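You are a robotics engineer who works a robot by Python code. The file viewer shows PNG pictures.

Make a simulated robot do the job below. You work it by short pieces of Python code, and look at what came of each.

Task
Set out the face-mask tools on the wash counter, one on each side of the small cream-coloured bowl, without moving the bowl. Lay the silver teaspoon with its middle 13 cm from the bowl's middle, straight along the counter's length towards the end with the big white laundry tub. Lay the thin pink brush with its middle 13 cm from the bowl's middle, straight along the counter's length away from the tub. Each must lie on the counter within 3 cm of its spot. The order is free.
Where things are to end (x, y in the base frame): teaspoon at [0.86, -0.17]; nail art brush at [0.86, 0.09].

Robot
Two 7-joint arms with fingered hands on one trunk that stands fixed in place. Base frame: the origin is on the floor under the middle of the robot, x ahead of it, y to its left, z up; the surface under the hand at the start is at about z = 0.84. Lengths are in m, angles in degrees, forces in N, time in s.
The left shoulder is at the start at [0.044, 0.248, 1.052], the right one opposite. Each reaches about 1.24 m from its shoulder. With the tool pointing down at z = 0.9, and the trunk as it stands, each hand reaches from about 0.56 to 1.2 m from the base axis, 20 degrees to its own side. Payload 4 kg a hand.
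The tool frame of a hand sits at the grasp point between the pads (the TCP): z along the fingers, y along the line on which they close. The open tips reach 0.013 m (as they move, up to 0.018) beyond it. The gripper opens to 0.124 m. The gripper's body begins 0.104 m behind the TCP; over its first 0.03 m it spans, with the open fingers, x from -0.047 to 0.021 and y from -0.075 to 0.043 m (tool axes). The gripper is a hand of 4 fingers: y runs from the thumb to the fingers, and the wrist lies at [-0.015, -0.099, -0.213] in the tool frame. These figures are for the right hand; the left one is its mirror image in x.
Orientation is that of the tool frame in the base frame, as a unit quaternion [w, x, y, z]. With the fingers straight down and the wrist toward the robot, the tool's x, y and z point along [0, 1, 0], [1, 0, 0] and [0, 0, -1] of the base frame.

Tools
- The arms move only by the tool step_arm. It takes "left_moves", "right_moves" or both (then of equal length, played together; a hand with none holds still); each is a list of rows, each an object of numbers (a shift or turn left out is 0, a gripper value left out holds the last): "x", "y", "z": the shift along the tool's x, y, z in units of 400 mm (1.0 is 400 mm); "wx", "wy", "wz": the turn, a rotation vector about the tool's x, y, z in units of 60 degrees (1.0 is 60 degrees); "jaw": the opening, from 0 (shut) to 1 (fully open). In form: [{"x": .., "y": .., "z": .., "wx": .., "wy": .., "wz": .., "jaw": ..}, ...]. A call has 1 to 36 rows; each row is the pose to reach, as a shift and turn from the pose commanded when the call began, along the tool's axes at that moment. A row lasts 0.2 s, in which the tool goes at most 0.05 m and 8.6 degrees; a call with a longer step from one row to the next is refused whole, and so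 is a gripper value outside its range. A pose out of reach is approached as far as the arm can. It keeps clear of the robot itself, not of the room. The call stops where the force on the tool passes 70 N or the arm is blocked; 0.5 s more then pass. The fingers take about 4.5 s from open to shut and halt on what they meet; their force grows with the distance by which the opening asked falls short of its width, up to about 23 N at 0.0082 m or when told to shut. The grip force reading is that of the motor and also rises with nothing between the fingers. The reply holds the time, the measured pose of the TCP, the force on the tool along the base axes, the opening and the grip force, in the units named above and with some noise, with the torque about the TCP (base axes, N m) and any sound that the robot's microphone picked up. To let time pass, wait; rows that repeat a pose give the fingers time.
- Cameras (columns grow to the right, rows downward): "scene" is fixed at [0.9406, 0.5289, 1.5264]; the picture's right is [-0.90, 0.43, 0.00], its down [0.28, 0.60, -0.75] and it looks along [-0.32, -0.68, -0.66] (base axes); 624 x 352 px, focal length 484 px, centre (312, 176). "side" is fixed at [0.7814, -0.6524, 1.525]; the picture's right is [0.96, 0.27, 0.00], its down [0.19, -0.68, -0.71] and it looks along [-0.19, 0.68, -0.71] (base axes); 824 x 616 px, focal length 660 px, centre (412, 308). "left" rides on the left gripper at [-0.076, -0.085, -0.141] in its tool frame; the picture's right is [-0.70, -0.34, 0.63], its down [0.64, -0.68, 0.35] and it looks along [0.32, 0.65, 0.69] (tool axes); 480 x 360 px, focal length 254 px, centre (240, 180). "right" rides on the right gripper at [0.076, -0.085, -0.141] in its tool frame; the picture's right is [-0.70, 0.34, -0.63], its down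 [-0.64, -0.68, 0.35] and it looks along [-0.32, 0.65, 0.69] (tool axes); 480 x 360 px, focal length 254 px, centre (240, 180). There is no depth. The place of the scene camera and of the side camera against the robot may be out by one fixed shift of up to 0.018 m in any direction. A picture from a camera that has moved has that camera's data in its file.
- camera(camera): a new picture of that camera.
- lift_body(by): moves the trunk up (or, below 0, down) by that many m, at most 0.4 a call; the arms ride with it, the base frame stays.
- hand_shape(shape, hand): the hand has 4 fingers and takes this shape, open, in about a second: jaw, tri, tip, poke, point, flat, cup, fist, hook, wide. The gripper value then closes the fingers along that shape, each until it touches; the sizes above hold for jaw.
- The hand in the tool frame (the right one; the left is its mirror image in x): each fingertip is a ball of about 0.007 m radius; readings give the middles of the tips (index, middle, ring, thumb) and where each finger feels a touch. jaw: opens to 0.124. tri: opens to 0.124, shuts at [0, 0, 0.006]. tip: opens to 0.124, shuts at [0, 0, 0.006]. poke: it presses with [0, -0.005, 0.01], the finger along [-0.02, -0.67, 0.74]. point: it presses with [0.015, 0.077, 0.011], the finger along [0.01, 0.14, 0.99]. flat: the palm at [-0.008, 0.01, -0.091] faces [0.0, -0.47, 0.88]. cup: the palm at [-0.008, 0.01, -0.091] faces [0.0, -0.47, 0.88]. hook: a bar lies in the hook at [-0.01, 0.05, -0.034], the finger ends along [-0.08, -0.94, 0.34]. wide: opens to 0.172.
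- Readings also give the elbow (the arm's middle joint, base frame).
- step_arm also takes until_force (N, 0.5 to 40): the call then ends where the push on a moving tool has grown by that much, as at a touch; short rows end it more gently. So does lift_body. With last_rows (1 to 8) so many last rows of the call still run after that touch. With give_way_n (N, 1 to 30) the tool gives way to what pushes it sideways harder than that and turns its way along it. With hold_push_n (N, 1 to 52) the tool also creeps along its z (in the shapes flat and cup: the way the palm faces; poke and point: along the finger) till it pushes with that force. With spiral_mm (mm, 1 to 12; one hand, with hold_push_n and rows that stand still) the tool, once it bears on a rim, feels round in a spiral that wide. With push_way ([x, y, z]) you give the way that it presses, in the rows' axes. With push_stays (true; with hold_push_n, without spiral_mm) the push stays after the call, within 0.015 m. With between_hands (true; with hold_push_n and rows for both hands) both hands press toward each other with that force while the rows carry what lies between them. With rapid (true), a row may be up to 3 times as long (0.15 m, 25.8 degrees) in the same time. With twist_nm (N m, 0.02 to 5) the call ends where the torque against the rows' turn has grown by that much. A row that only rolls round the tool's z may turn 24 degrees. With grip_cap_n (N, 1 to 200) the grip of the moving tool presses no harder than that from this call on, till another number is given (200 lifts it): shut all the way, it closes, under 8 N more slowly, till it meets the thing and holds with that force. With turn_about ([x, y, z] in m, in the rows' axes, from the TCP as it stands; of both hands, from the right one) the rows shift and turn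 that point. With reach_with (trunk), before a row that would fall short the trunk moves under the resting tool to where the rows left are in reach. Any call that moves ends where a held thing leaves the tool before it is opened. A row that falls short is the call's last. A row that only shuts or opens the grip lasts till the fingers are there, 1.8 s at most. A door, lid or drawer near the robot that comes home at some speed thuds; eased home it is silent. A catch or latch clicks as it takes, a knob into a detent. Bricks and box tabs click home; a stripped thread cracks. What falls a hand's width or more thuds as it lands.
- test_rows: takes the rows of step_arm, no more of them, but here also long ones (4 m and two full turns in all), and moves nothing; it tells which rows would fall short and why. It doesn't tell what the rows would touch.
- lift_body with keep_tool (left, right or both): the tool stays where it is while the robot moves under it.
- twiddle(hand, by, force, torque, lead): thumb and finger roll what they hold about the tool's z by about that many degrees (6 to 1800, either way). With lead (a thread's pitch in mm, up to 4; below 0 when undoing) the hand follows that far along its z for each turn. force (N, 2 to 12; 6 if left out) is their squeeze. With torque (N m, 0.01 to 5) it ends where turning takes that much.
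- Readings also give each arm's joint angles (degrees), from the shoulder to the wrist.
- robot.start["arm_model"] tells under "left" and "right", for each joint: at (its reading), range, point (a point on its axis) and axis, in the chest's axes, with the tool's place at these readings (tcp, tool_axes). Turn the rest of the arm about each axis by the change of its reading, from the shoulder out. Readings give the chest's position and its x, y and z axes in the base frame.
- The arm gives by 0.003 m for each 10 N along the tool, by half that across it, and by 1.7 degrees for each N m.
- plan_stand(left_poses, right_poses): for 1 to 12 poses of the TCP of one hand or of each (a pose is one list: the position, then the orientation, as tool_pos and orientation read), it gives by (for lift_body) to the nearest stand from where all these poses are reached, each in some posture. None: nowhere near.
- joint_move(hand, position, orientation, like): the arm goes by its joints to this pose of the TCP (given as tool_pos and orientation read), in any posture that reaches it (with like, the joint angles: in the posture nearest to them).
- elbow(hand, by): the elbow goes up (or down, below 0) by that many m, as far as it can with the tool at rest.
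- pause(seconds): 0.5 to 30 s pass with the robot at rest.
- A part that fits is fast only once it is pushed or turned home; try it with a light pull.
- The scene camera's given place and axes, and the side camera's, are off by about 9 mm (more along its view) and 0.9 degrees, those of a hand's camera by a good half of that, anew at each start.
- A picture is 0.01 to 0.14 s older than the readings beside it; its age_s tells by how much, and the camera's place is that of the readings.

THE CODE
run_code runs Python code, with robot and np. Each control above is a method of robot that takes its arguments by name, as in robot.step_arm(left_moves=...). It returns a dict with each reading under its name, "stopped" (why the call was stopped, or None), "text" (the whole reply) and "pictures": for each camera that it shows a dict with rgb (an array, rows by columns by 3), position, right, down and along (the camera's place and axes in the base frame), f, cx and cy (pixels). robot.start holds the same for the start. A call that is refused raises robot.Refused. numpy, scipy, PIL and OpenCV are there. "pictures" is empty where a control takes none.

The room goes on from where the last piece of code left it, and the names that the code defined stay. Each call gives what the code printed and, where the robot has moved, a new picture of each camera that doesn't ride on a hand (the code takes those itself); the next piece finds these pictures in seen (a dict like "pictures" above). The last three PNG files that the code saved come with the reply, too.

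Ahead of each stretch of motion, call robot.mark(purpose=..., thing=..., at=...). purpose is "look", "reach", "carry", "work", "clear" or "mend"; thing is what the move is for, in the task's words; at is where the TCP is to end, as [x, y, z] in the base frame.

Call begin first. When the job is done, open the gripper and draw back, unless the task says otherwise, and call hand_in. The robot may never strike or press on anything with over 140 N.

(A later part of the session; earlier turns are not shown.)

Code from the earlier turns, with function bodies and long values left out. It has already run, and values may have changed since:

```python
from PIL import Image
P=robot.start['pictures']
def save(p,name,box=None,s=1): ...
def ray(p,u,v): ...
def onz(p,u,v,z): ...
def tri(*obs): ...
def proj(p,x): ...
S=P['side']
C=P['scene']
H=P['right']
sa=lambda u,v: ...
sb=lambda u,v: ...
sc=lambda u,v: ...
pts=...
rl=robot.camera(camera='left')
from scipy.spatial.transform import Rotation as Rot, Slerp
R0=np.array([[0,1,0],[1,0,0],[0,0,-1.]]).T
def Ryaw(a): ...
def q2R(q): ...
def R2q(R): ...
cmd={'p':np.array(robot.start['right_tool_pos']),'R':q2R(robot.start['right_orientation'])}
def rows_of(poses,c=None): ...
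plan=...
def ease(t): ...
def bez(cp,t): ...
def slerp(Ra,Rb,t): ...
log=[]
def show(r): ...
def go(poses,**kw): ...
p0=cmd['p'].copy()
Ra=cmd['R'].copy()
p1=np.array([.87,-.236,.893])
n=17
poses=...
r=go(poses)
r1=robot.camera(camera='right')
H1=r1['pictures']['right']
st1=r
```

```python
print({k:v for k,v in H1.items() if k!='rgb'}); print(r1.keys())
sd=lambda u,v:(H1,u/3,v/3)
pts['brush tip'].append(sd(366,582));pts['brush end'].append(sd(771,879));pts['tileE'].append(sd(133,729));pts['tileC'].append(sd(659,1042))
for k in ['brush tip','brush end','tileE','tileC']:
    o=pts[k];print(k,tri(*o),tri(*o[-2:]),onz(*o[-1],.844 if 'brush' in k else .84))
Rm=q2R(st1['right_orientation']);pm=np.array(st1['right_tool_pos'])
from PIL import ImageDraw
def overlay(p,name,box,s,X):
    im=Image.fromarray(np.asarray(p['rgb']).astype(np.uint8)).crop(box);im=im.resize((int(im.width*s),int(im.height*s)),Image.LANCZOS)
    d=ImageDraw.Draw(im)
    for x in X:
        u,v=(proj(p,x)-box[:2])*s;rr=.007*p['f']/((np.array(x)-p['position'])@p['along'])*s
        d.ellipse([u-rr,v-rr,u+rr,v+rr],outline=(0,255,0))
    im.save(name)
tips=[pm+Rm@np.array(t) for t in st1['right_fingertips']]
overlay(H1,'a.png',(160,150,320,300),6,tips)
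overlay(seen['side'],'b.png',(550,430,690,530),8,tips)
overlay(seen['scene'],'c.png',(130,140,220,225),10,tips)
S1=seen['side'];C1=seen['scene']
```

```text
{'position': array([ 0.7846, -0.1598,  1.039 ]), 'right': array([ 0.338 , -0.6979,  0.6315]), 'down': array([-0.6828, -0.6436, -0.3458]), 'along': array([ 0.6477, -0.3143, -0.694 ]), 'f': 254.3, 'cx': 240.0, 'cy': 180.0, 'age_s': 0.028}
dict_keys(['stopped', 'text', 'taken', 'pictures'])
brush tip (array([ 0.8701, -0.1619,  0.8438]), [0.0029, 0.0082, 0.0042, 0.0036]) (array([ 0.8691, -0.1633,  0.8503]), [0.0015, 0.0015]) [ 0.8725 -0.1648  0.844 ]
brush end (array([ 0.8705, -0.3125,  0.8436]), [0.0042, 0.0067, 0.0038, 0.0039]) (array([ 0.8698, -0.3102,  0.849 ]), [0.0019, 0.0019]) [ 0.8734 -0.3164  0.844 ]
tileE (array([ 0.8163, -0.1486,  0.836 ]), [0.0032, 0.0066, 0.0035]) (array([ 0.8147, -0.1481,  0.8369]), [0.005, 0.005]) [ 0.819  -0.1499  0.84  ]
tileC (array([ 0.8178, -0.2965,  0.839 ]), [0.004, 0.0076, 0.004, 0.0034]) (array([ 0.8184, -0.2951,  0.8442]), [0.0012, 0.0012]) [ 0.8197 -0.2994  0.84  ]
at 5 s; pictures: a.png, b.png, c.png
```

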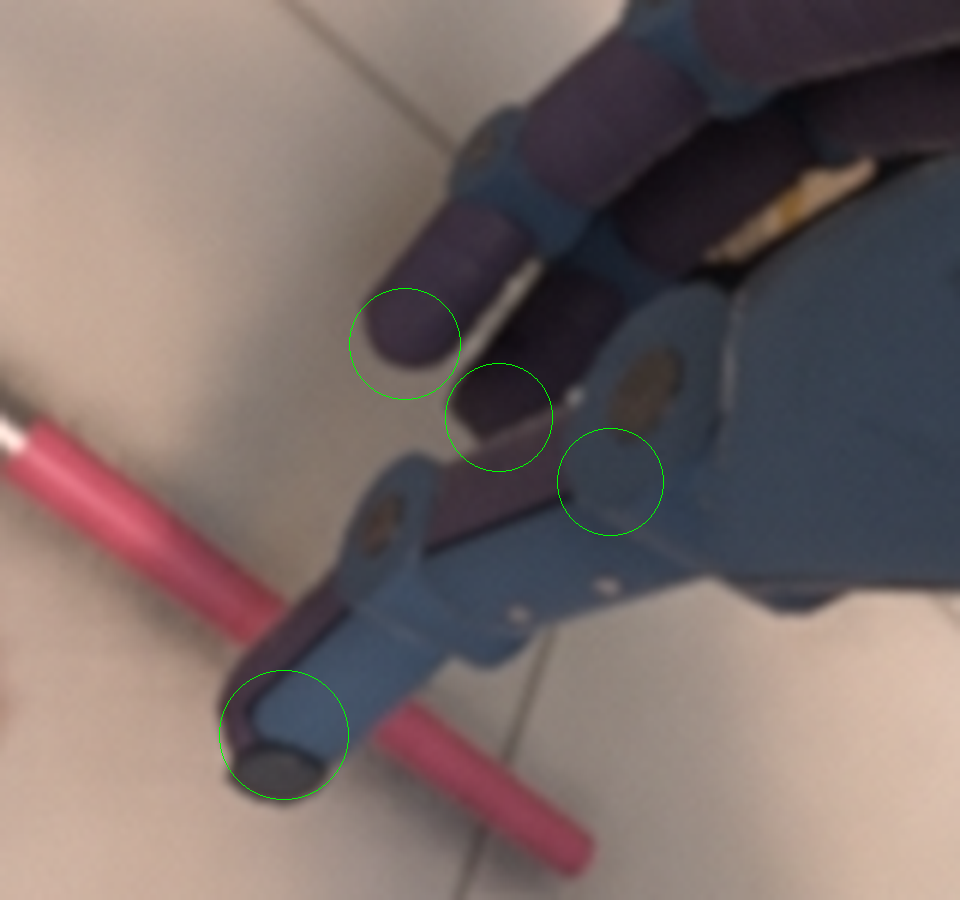

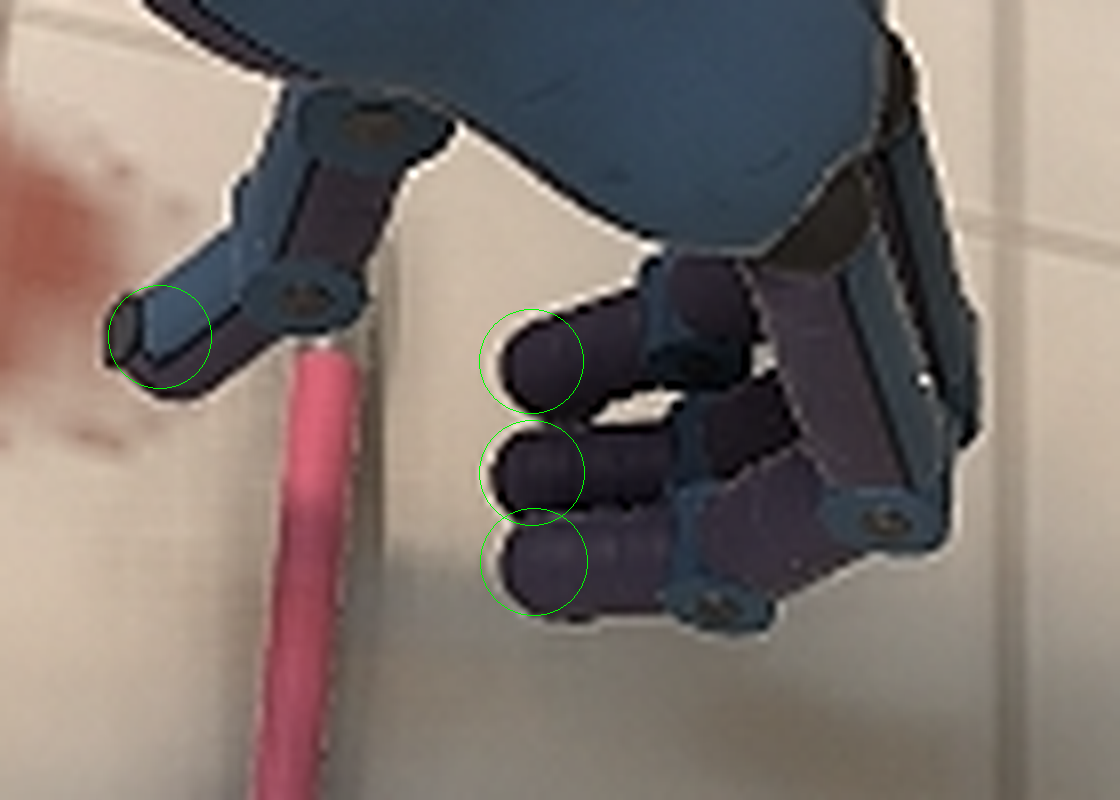

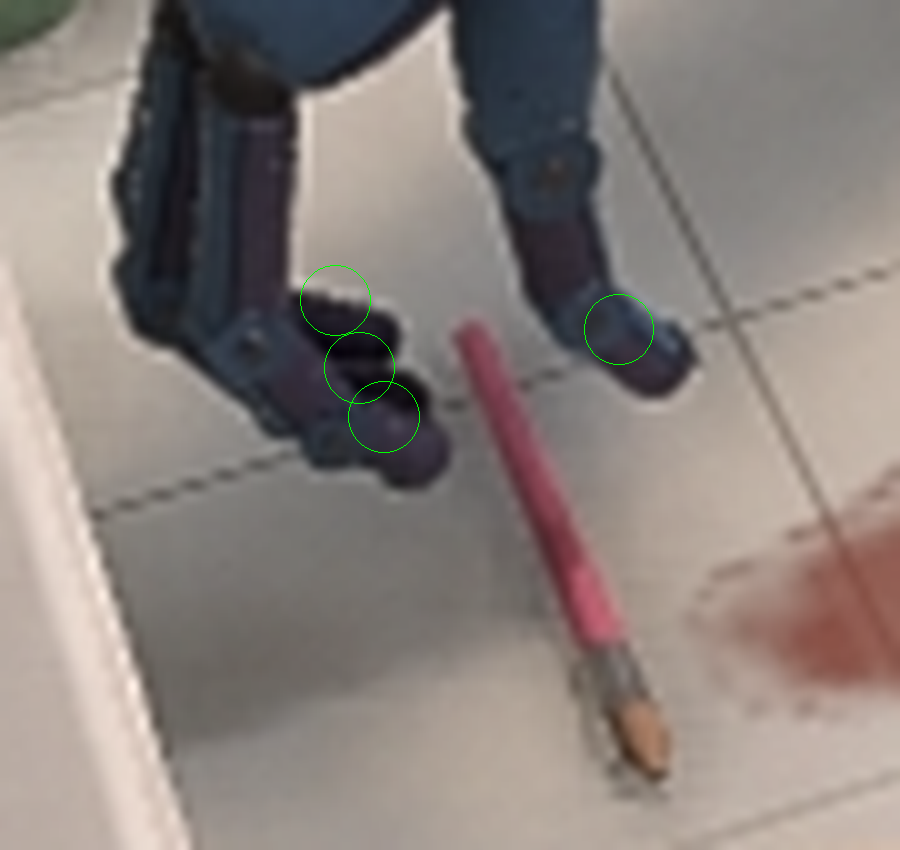

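```python
def fix(p,kind):
    q=dict(p);du,dv={'scene':(3.0,3.5),'side':(0.8,0.7),'right':(1.0,-2.5)}[kind];q['cx']=p['cx']+du;q['cy']=p['cy']+dv;return q
Sf,Cf=fix(S,'side'),fix(C,'scene')
for k,o in pts.items():
    oo=[(Sf,)+o[0][1:],(Cf,)+o[1][1:]]+[(fix(q[0],'right'),)+q[1:] for q in o[2:]]
    print(k,tri(*oo[:2]),tri(*oo))
print('thumb joint',tri((Sf,550+303/8,430+298/8),(Cf,130+575/10,140+305/10)), 'tcp',pm)
print('neck',tri((Sf,325+450/10,335+255/10),(Cf,295+670/14,165+283/14)))
```

```text
brush tip (array([ 0.8689, -0.1648,  0.8456]), [0.0018, 0.0018]) (array([ 0.869 , -0.1644,  0.8455]), [0.0018, 0.0018, 0.0017, 0.0013])
brush end (array([ 0.8698, -0.3175,  0.8463]), [0.001, 0.001]) (array([ 0.8697, -0.315 ,  0.8445]), [0.002, 0.003, 0.0043, 0.0009])
spoon end (array([ 0.66  , -0.113 ,  0.8465]), [0.0022, 0.0022]) (array([ 0.6583, -0.1114,  0.845 ]), [0.0036, 0.0026, 0.0037])
spoon tip (array([ 0.5217, -0.1138,  0.8549]), [0.0024, 0.0024]) (array([ 0.5217, -0.1138,  0.8549]), [0.0024, 0.0024])
tileA (array([ 0.6669, -0.154 ,  0.8436]), [0.0022, 0.0022]) (array([ 0.666 , -0.1511,  0.8431]), [0.0038, 0.0028, 0.0041])
tileB (array([ 0.6686, -0.3023,  0.8435]), [0.0015, 0.0015]) (array([ 0.6675, -0.3004,  0.8413]), [0.0024, 0.0031, 0.0036])
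tileC (array([ 0.817 , -0.3009,  0.8417]), [0.0017, 0.0017]) (array([ 0.817 , -0.2988,  0.8404]), [0.0022, 0.0027, 0.0031, 0.0007])
tileD (array([ 0.666 , -0.0043,  0.8441]), [0.0015, 0.0015]) (array([ 0.666 , -0.0043,  0.8441]), [0.0015, 0.0015])
tileE (array([ 0.8158, -0.1525,  0.8422]), [0.0023, 0.0023]) (array([ 0.8163, -0.1516,  0.8424]), [0.0022, 0.0027, 0.0013])
bowl rim c (array([ 0.8618, -0.0393,  0.8895]), [0.0022, 0.0022]) (array([ 0.8618, -0.0393,  0.8895]), [0.0022, 0.0022])
thumb joint (array([ 0.8566, -0.2365,  0.9093]), [0.0018, 0.0018]) tcp [ 0.8687 -0.2349  0.8965]
neck (array([ 0.5707, -0.1157,  0.8577]), [0.0007, 0.0007])
at 5 s; pictures: none, as the robot has not moved
```

```python
cmd['p']=np.array(st1['right_tool_pos'])
p0=cmd['p'].copy();g=np.array([.8693,-.240,.860])
poses=[]
for i in range(7):
    t=(i+1)/7;p=p0+(g-p0)*t;p[:2]=(p0+(g-p0)*min(1,t*1.5))[:2];poses.append((p,Ryaw(0),.28-.08*t))
for i in range(9): poses.append((g-[0,0,.001*(i+1)],Ryaw(0),.2))
robot.mark(purpose='reach',thing='thin pink brush',at=[.869,-.240,.855])
r=go(poses,until_force=2)
H2=robot.camera(camera='right')['pictures']['right'];save(H2,'a.png',(120,120,360,330),5)
save(robot.camera(camera='side')['pictures']['side'],'b.png',(540,430,690,580),7)
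```

```text
stopped: stopped in row 16 (right hand): the force on the tool changed by as much as was asked; the commanded pose now lies on the row's line, as far along as the tool got
time_s: 8.4
right_tool_pos: [0.8696, -0.2404, 0.8537]
right_orientation: [-0.002, 0.707, 0.707, -0.001]
right_wrist_force: [-0.4, 0.9, 1.2]
right_ft_torque: [-0.01, 0.0, 0.0]
right_finger_gap: 0.0252
right_gripper_force: 0.0
right_shape: jaw
right_fingertips: [[0.0091, 0.0194, 0.0051], [-0.0085, 0.0202, 0.0054], [-0.0268, 0.0199, -0.0002], [-0.0004, -0.0196, 0.0071]]
right_touch: [-, -, -, [0.0002, -0.0202, 0.0143]]
right_joint angles: [75.0, 39.7, -51.9, 96.4, 46.3, -85.9, 42.5]
right_elbow: [0.435, -0.5549, 0.8956]
right joints allow a turn about the tool's z of: [140.0, -200.0]
chest position: [0.011, -0.0004, 1.055]
stopped in row 16 (right hand): the force on the tool changed by as much as was asked; the commanded pose now lies on the row's line, as far along as the tool got
at 8 s; pictures: scene, side, a.png, b.png
```

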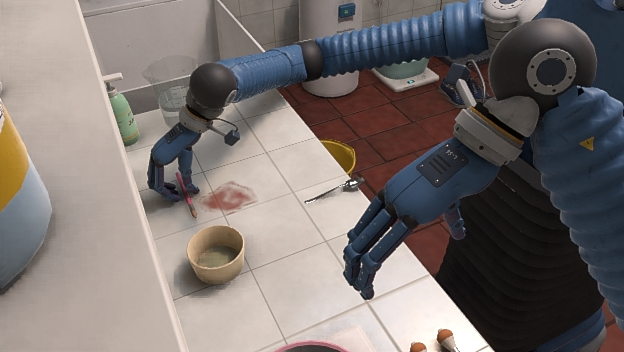

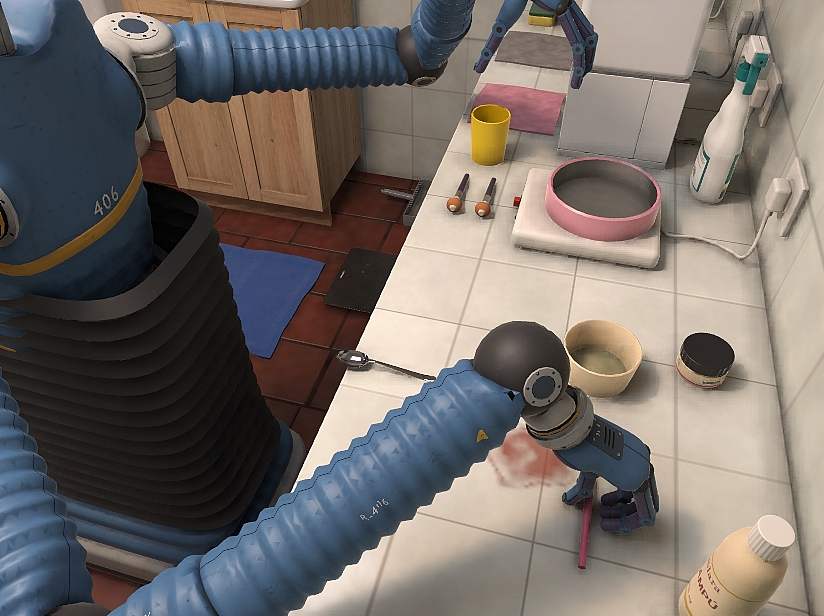

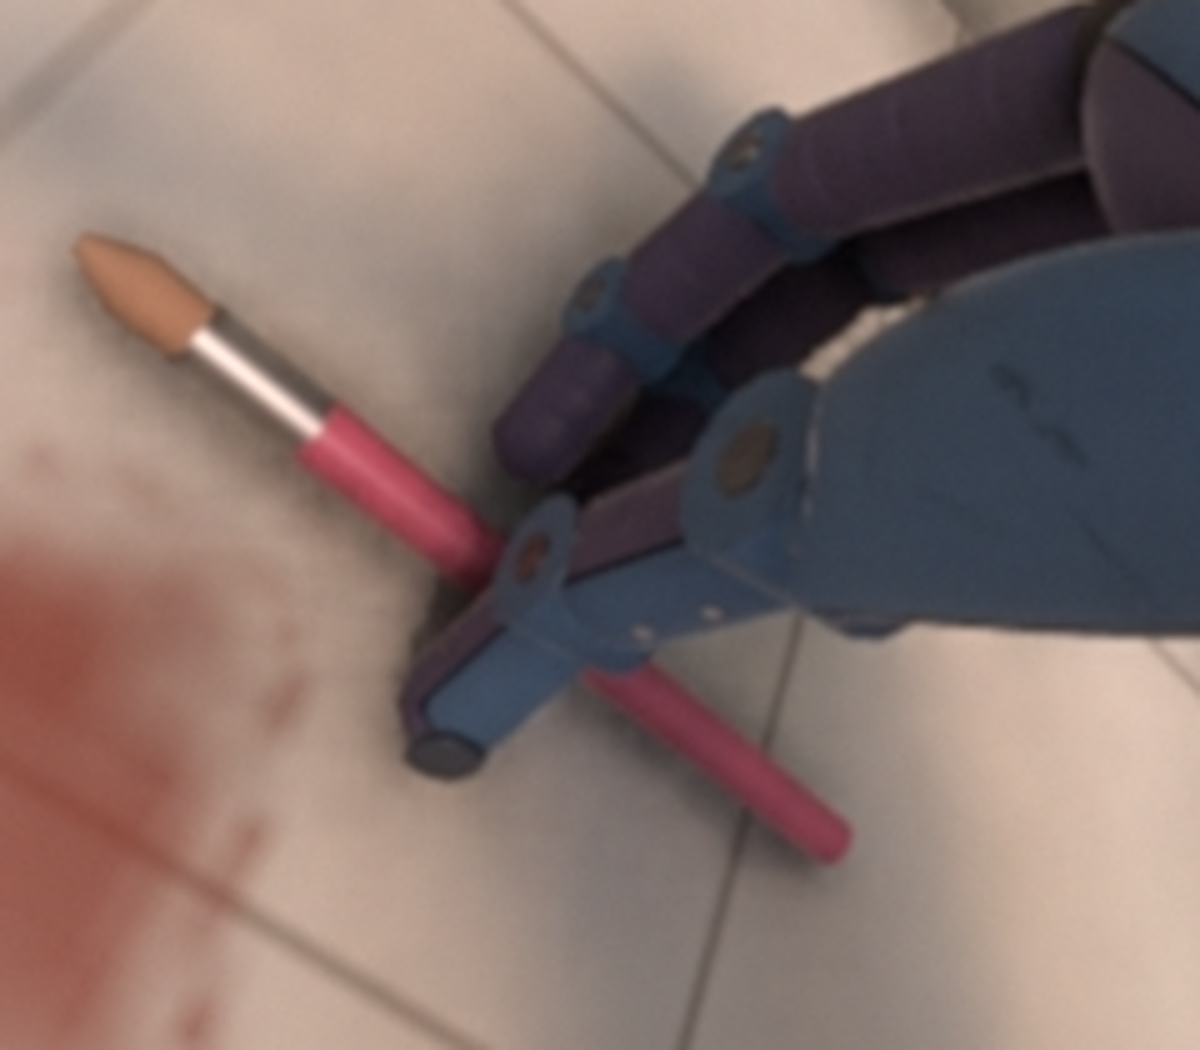

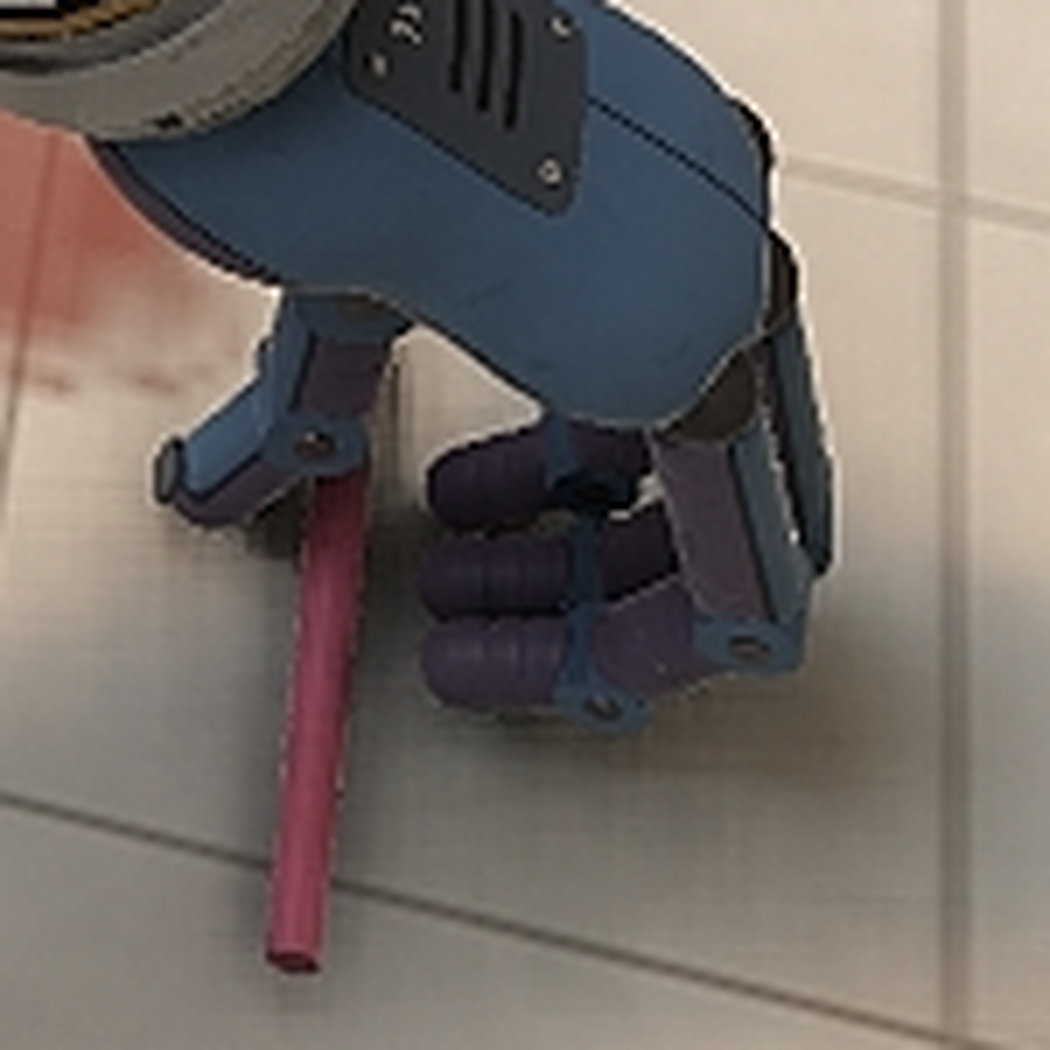

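```python
cmd['R']=Ryaw(0)
p0=cmd['p'].copy()
poses=[(p0-[0,0,.0012*min(1,(i+1)/4)],Ryaw(0),max(0,.2-.04*(i+1))) for i in range(5)]
poses+= [poses[-1]]*2
robot.mark(purpose='reach',thing='thin pink brush',at=[.8696,-.2404,.8525])
r=go(poses,grip_cap_n=8)
H2=robot.camera(camera='right')['pictures']['right'];save(H2,'a.png',(120,120,360,330),5)
save(robot.camera(camera='side')['pictures']['side'],'b.png',(540,430,690,580),7)
```

```text
stopped: None
time_s: 10.7
right_tool_pos: [0.8698, -0.2402, 0.8534]
right_orientation: [-0.001, 0.707, 0.707, -0.001]
right_wrist_force: [1.1, 0.4, 3.9]
right_mean force: [0.82, 0.11, 3.77]
right_ft_torque: [0.03, 0.0, -0.02]
right_finger_gap: 0.0069
right_gripper_force: 4.7
right_shape: jaw
right_fingertips: [[0.0074, 0.0109, 0.0046], [-0.0082, 0.0107, 0.0055], [-0.0263, 0.0082, 0.0001], [0.0, -0.0085, 0.0071]]
right_touch: [[0.0083, 0.0056, 0.0072], [-0.0092, 0.0063, 0.0069], -, [0.0001, -0.004, 0.0088]]
right_joint angles: [75.0, 39.7, -51.9, 96.5, 46.2, -85.7, 42.5]
right_elbow: [0.435, -0.5549, 0.8956]
right joints allow a turn about the tool's z of: [140.0, -200.0]
chest position: [0.0109, -0.0004, 1.055]
at 11 s; pictures: scene, side, a.png, b.png
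```

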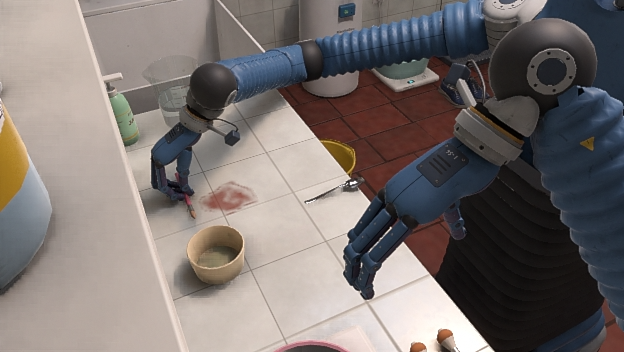

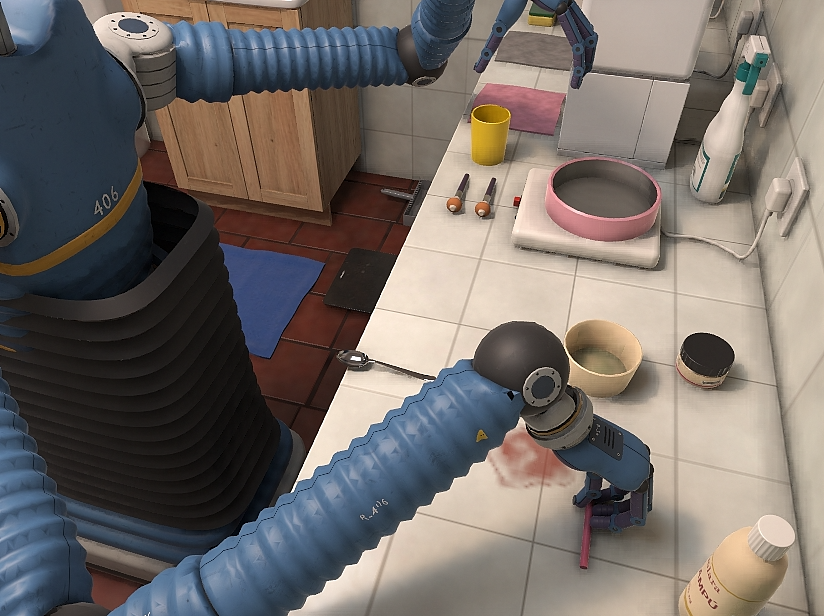

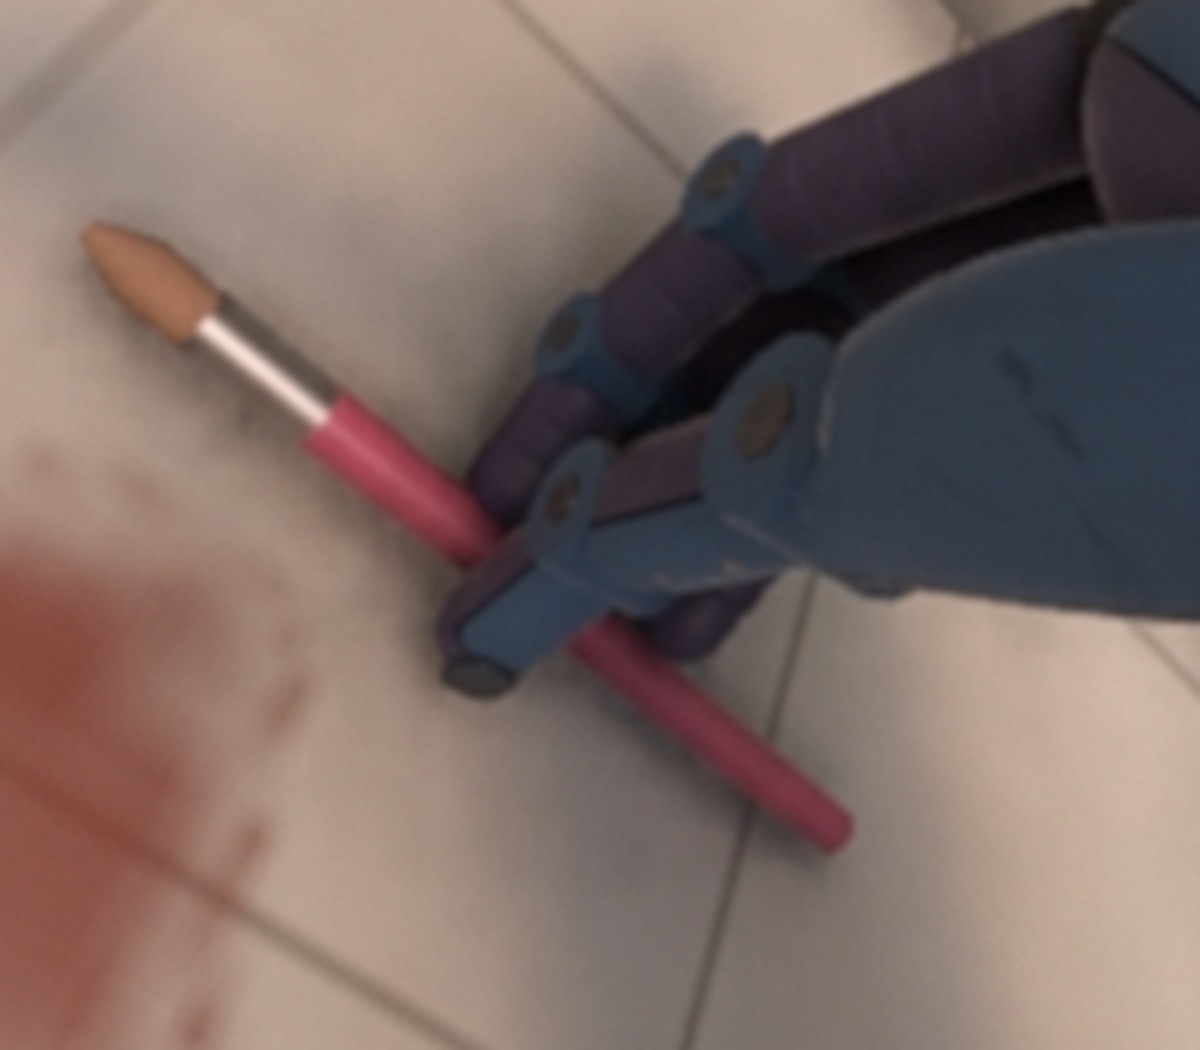

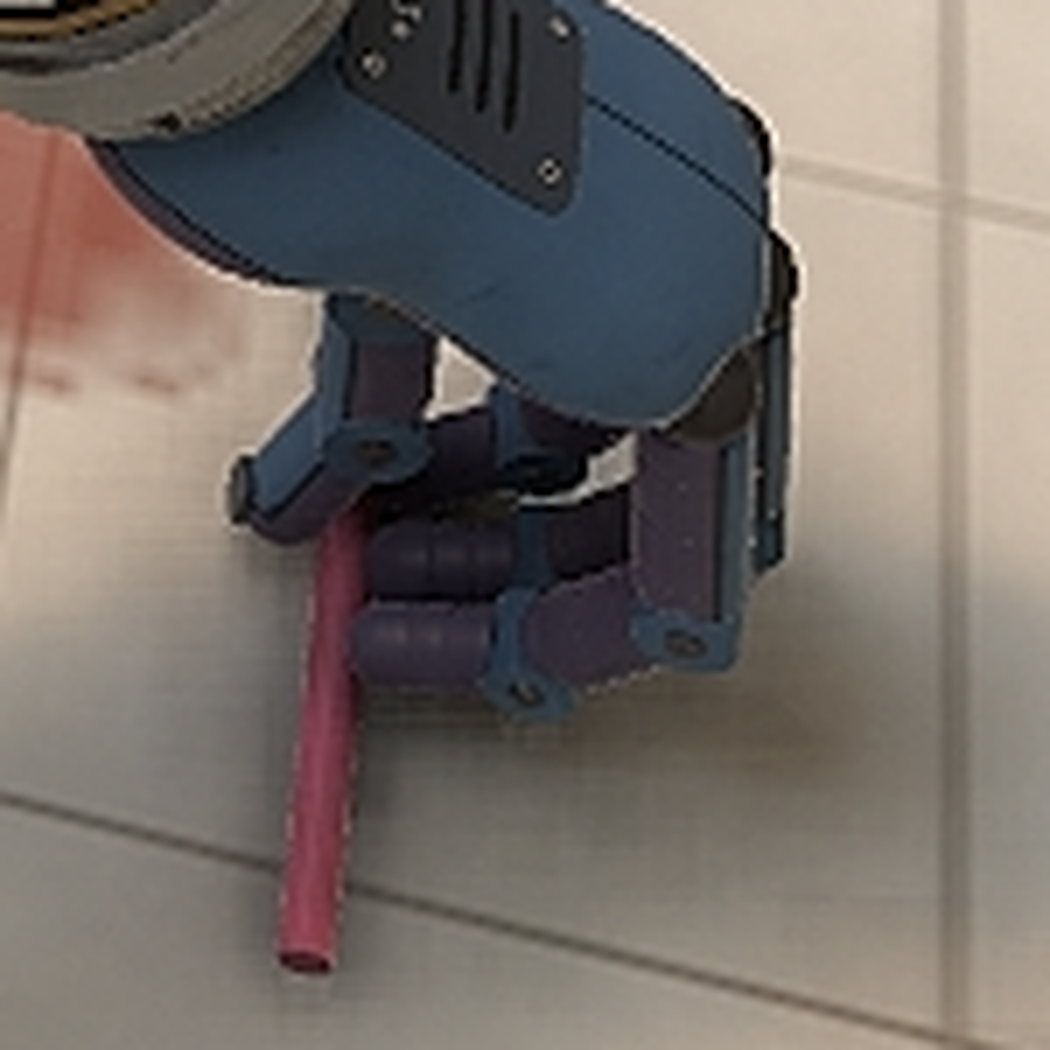

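```python
p0=cmd['p'].copy()
robot.mark(purpose='carry',thing='thin pink brush',at=[.86,.09,.854])
poses=[(p0+[0,0,z],Ryaw(0),None) for z in (.003,.009,.018,.028)]
r=go(poses)
H2=robot.camera(camera='right')['pictures']['right'];save(H2,'a.png',(120,120,360,330),5)
save(robot.camera(camera='side')['pictures']['side'],'b.png',(540,420,690,580),7)
```

```text
stopped: None
time_s: 11.8
right_tool_pos: [0.87, -0.2419, 0.8807]
right_orientation: [-0.001, 0.707, 0.707, -0.001]
right_wrist_force: [0.1, -0.5, -0.1]
right_ft_torque: [-0.03, -0.02, -0.02]
right_finger_gap: 0.007
right_gripper_force: 4.7
right_shape: jaw
right_fingertips: [[0.0074, 0.0109, 0.0046], [-0.0082, 0.0107, 0.0055], [-0.0263, 0.0082, 0.0001], [0.0, -0.0085, 0.0071]]
right_touch: [[0.0079, 0.0051, 0.0071], [-0.0089, 0.0059, 0.0082], -, [-0.0004, -0.0033, 0.0078]]
right_joint angles: [76.7, 39.3, -51.1, 96.2, 47.3, -87.7, 41.9]
right_elbow: [0.4429, -0.5557, 0.908]
right joints allow a turn about the tool's z of: [150.0, -200.0]
chest position: [0.0111, -0.0004, 1.055]
at 12 s; pictures: scene, side, a.png, b.png
```

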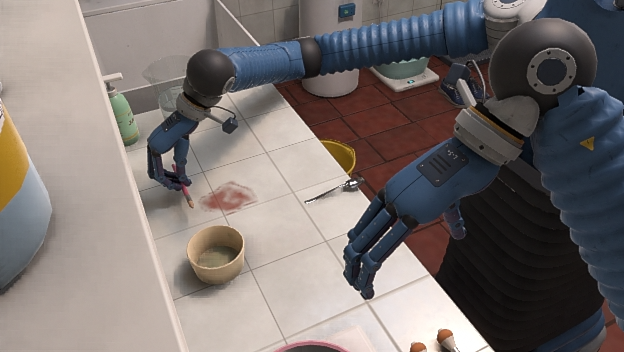

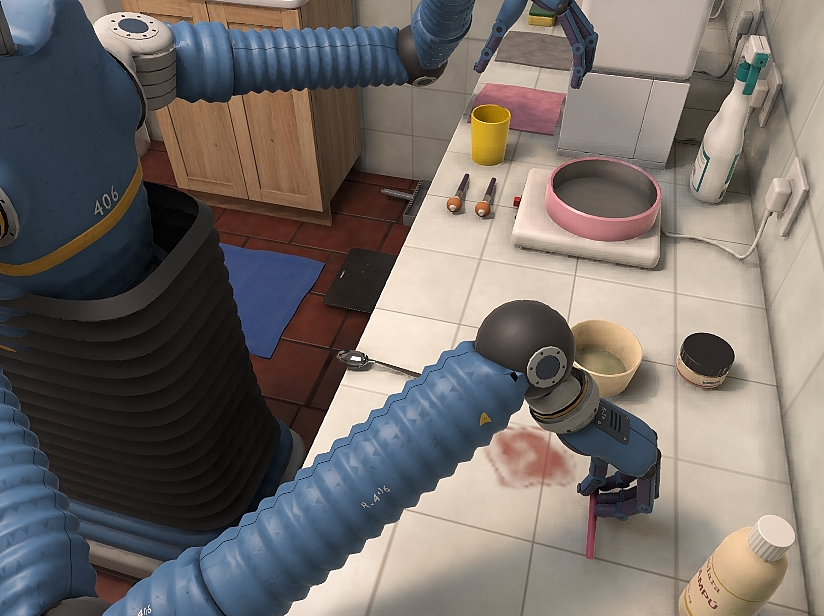

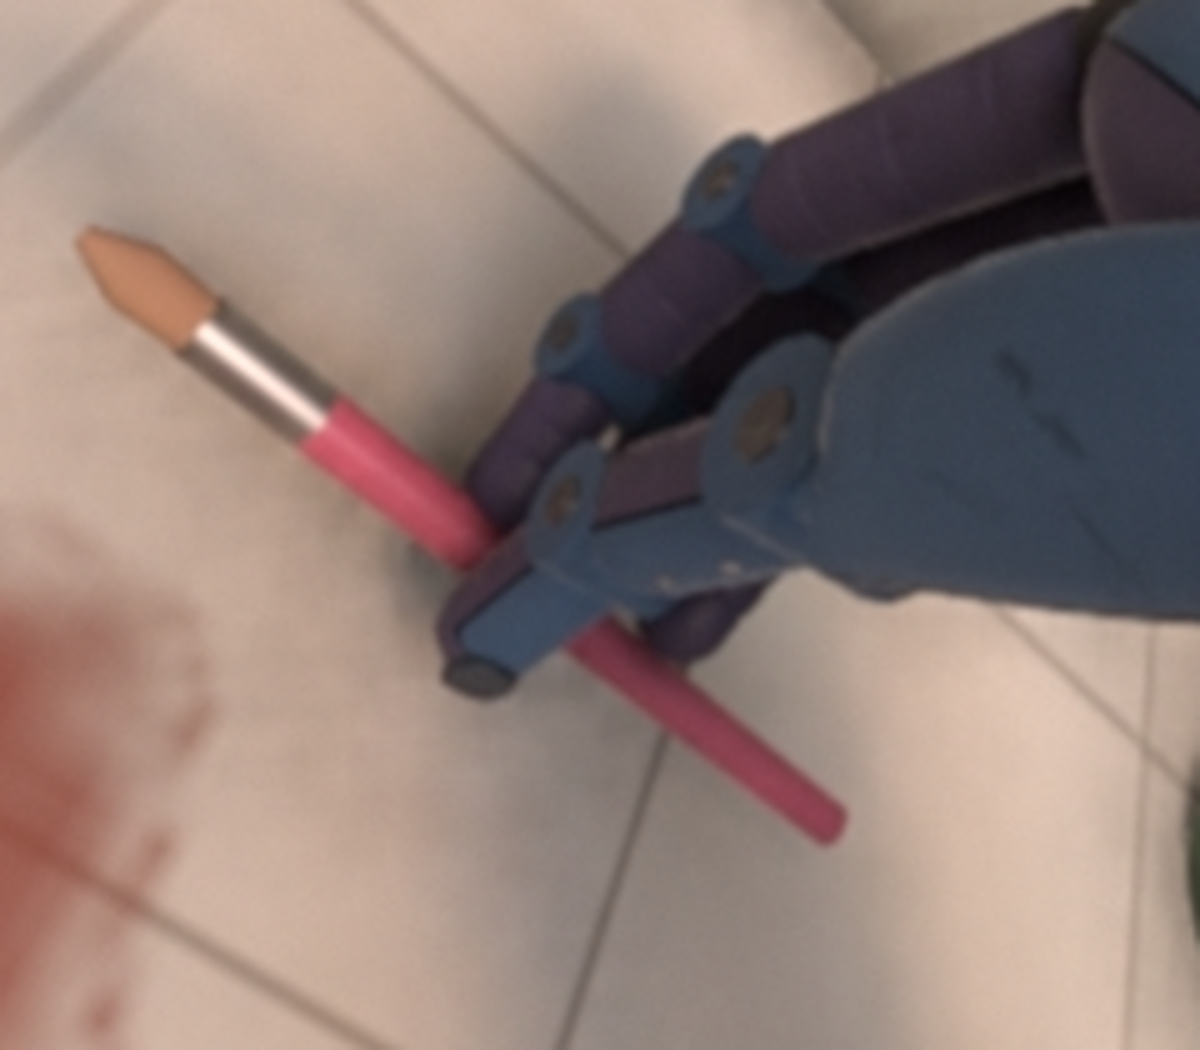

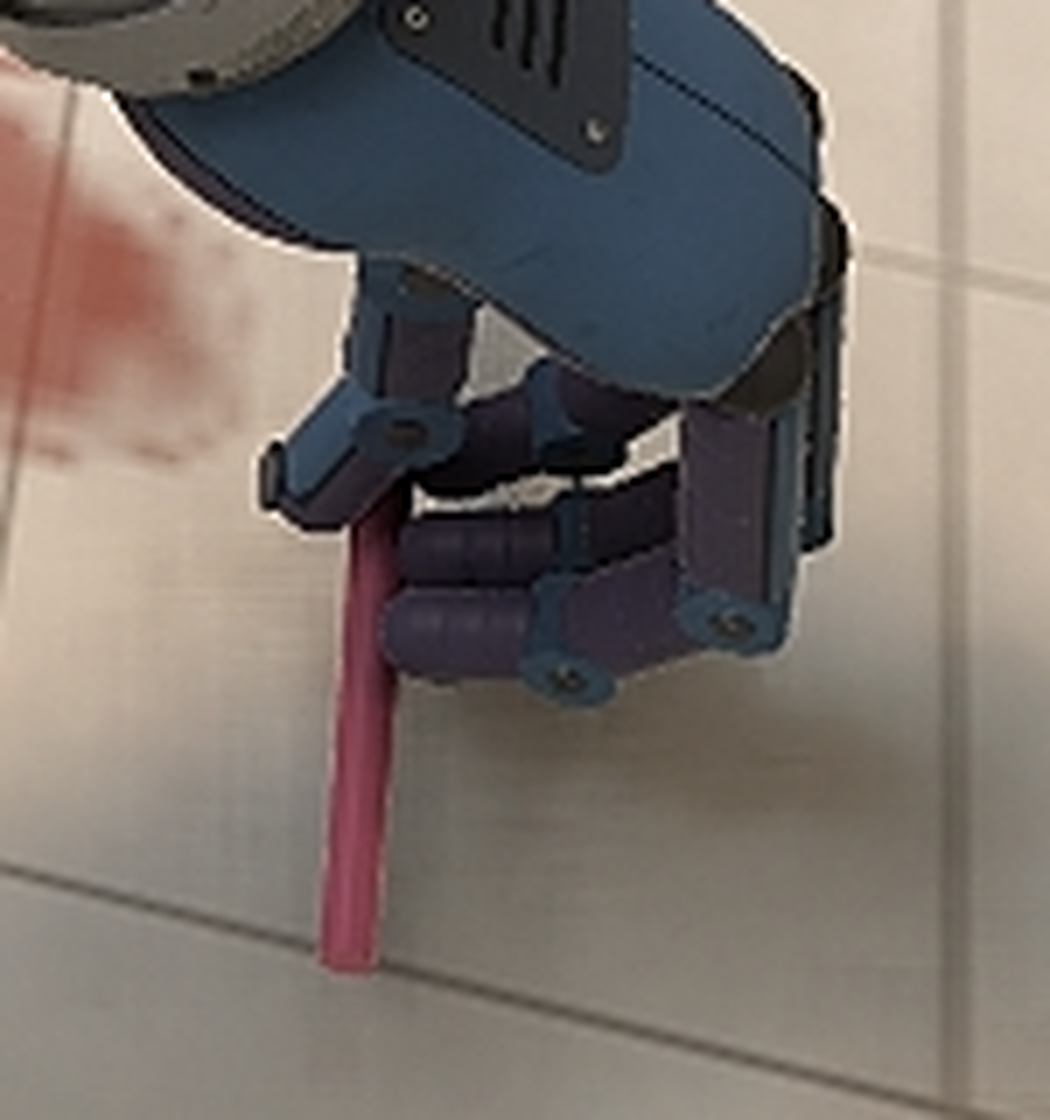

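```python
cmd['p']=np.array(r['right_tool_pos'])
p0=cmd['p'].copy();p1=np.array([.861,.089,.885]);n=20
cp=[p0,[.87,-.235,.975],[.865,-.08,.94],[.861,.089,.99],p1]
poses=[(bez(cp,ease((i+1)/n)),Ryaw(90*ease(min(1,(i+1)/(n-2)))),None) for i in range(n)]
for p,R,j in poses: print(p)
t=robot.test_rows(right_moves=rows_of(poses))['text'];print(t)
assert 'every row is in reach' in t
r=go(poses)
H2=robot.camera(camera='right')['pictures']['right'];save(H2,'a.png',None,3)
```

```text
[ 0.87   -0.2417  0.8834]
[ 0.87   -0.2404  0.8907]
[ 0.8699 -0.2371  0.9009]
[ 0.8697 -0.23    0.9124]
[ 0.8694 -0.218   0.9237]
[ 0.8688 -0.2     0.9336]
[ 0.8681 -0.1759  0.9417]
[ 0.8673 -0.1462  0.9478]
[ 0.8663 -0.1123  0.9519]
[ 0.8653 -0.0761  0.9541]
[ 0.8643 -0.0397  0.9544]
[ 0.8634 -0.0055  0.9525]
[0.8626 0.0246 0.9481]
[0.862 0.049 0.941]
[0.8615 0.067  0.9313]
[0.8612 0.0789 0.9196]
[0.8611 0.0854 0.9073]
[0.861  0.0882 0.8961]
[0.861  0.0889 0.888 ]
[0.861 0.089 0.885]
every row is in reach
right fingertips at the last pose, as now bent (base frame): [[0.853, 0.101, 0.88], [0.87, 0.102, 0.879], [0.887, 0.1, 0.884], [0.861, 0.083, 0.877]]
stopped: None
time_s: 16.9
right_tool_pos: [0.8617, 0.0904, 0.8843]
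right_orientation: [0.0, 0.003, 1.0, 0.002]
right_wrist_force: [-0.3, -0.3, 0.1]
right_ft_torque: [0.03, -0.01, 0.0]
right_finger_gap: 0.0051
right_gripper_force: 5.2
right_shape: jaw
right_fingertips: [[0.0074, 0.0109, 0.0046], [-0.0085, 0.0102, 0.0032], [-0.0264, 0.0074, -0.0014], [0.0002, -0.0096, 0.0067]]
right_touch: [[0.0091, 0.0048, 0.0074], [-0.0088, 0.0044, 0.0072], [-0.0296, 0.0048, 0.0062], [-0.0002, -0.0026, 0.0081]]
right_joint angles: [83.0, 11.1, -53.3, 70.4, 85.0, -84.8, -38.1]
right_elbow: [0.547, -0.3217, 0.9265]
right joints allow a turn about the tool's z of: [220.0, -110.0]
chest position: [0.0119, 0.0017, 1.0562]
at 17 s; pictures: scene, side, a.png
```

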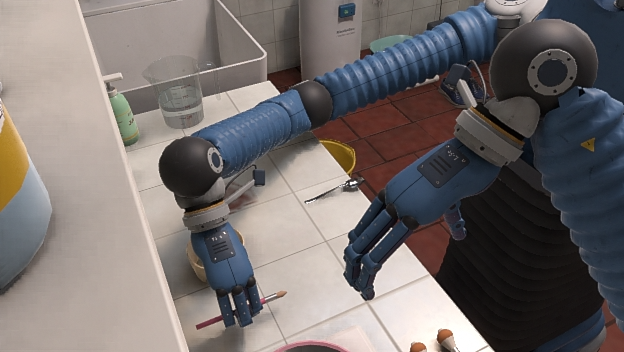

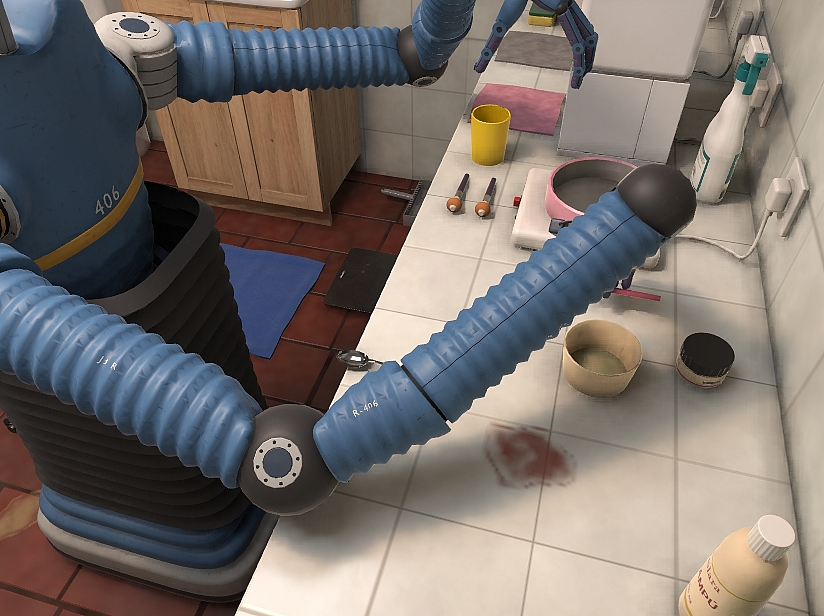

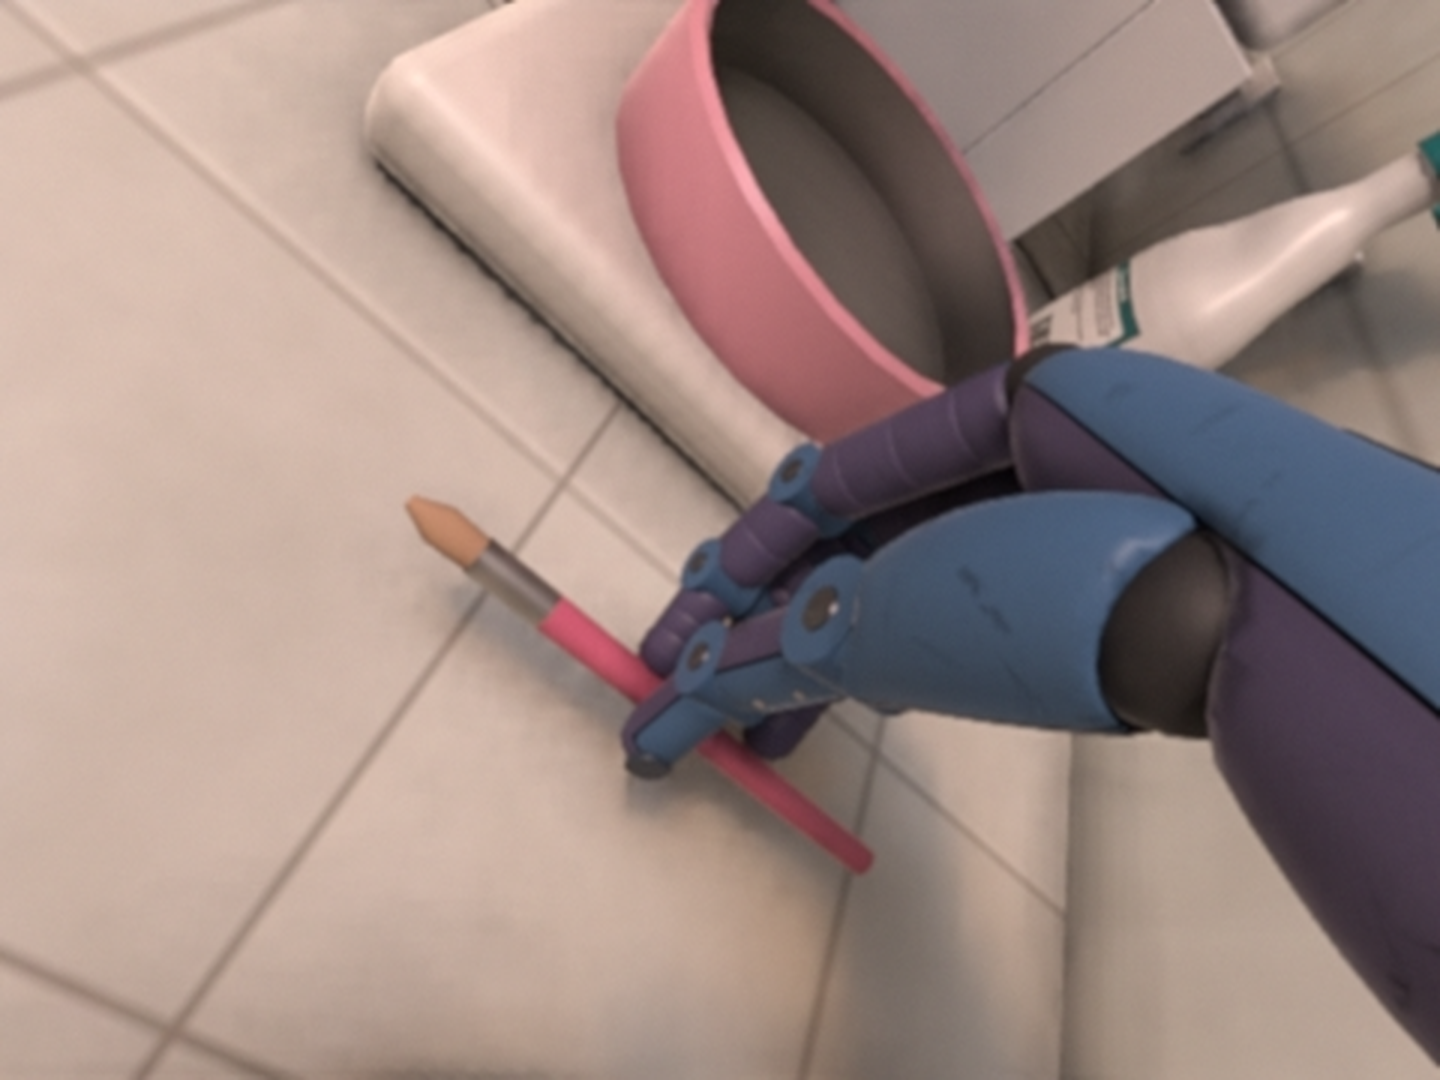

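```python
cmd['p']=np.array(r['right_tool_pos'])
p0=cmd['p'].copy()
zs=[.879,.874,.869,.864,.860,.858,.8565,.8555,.8545,.8535,.8525]
poses=[(np.array([.861,.090,z]),Ryaw(90),None) for z in zs]
r=go(poses,until_force=1.5)
H2=robot.camera(camera='right')['pictures']['right'];save(H2,'a.png',(120,120,360,330),5)
```

```text
stopped: stopped in row 4 (right hand): the arm was blocked (forearm on something outside); the commanded pose is now the measured one
time_s: 18.9
right_tool_pos: [0.8606, 0.0899, 0.8809]
right_orientation: [0.007, 0.001, 1.0, 0.001]
right_wrist_force: [0.5, -0.1, 0.8]
right_ft_torque: [0.03, 0.04, -0.03]
right_finger_gap: 0.0051
right_gripper_force: 4.7
right_shape: jaw
right_fingertips: [[0.0074, 0.0109, 0.0046], [-0.0085, 0.0102, 0.0032], [-0.0264, 0.0074, -0.0014], [0.0002, -0.0096, 0.0067]]
right_touch: [[0.0073, 0.0051, 0.0072], [-0.0088, 0.0042, 0.0074], [-0.0299, 0.0048, 0.0077], [-0.0002, -0.003, 0.0079]]
right_joint angles: [84.6, 12.5, -57.0, 70.9, 87.5, -82.0, -38.2]
right_elbow: [0.5455, -0.3313, 0.9366]
right joints allow a turn about the tool's z of: [220.0, -120.0]
the right forearm leant on something, up to 78 N
chest position: [0.0116, 0.0018, 1.0558]
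hardest press of base, trunk or arm so far: 77 N
stops so far: 1
stopped in row 4 (right hand): the arm was blocked (forearm on something outside); the commanded pose is now the measured one
at 19 s; hardest press of base, trunk or arm so far: 77 N; pictures: scene, side, a.png
```

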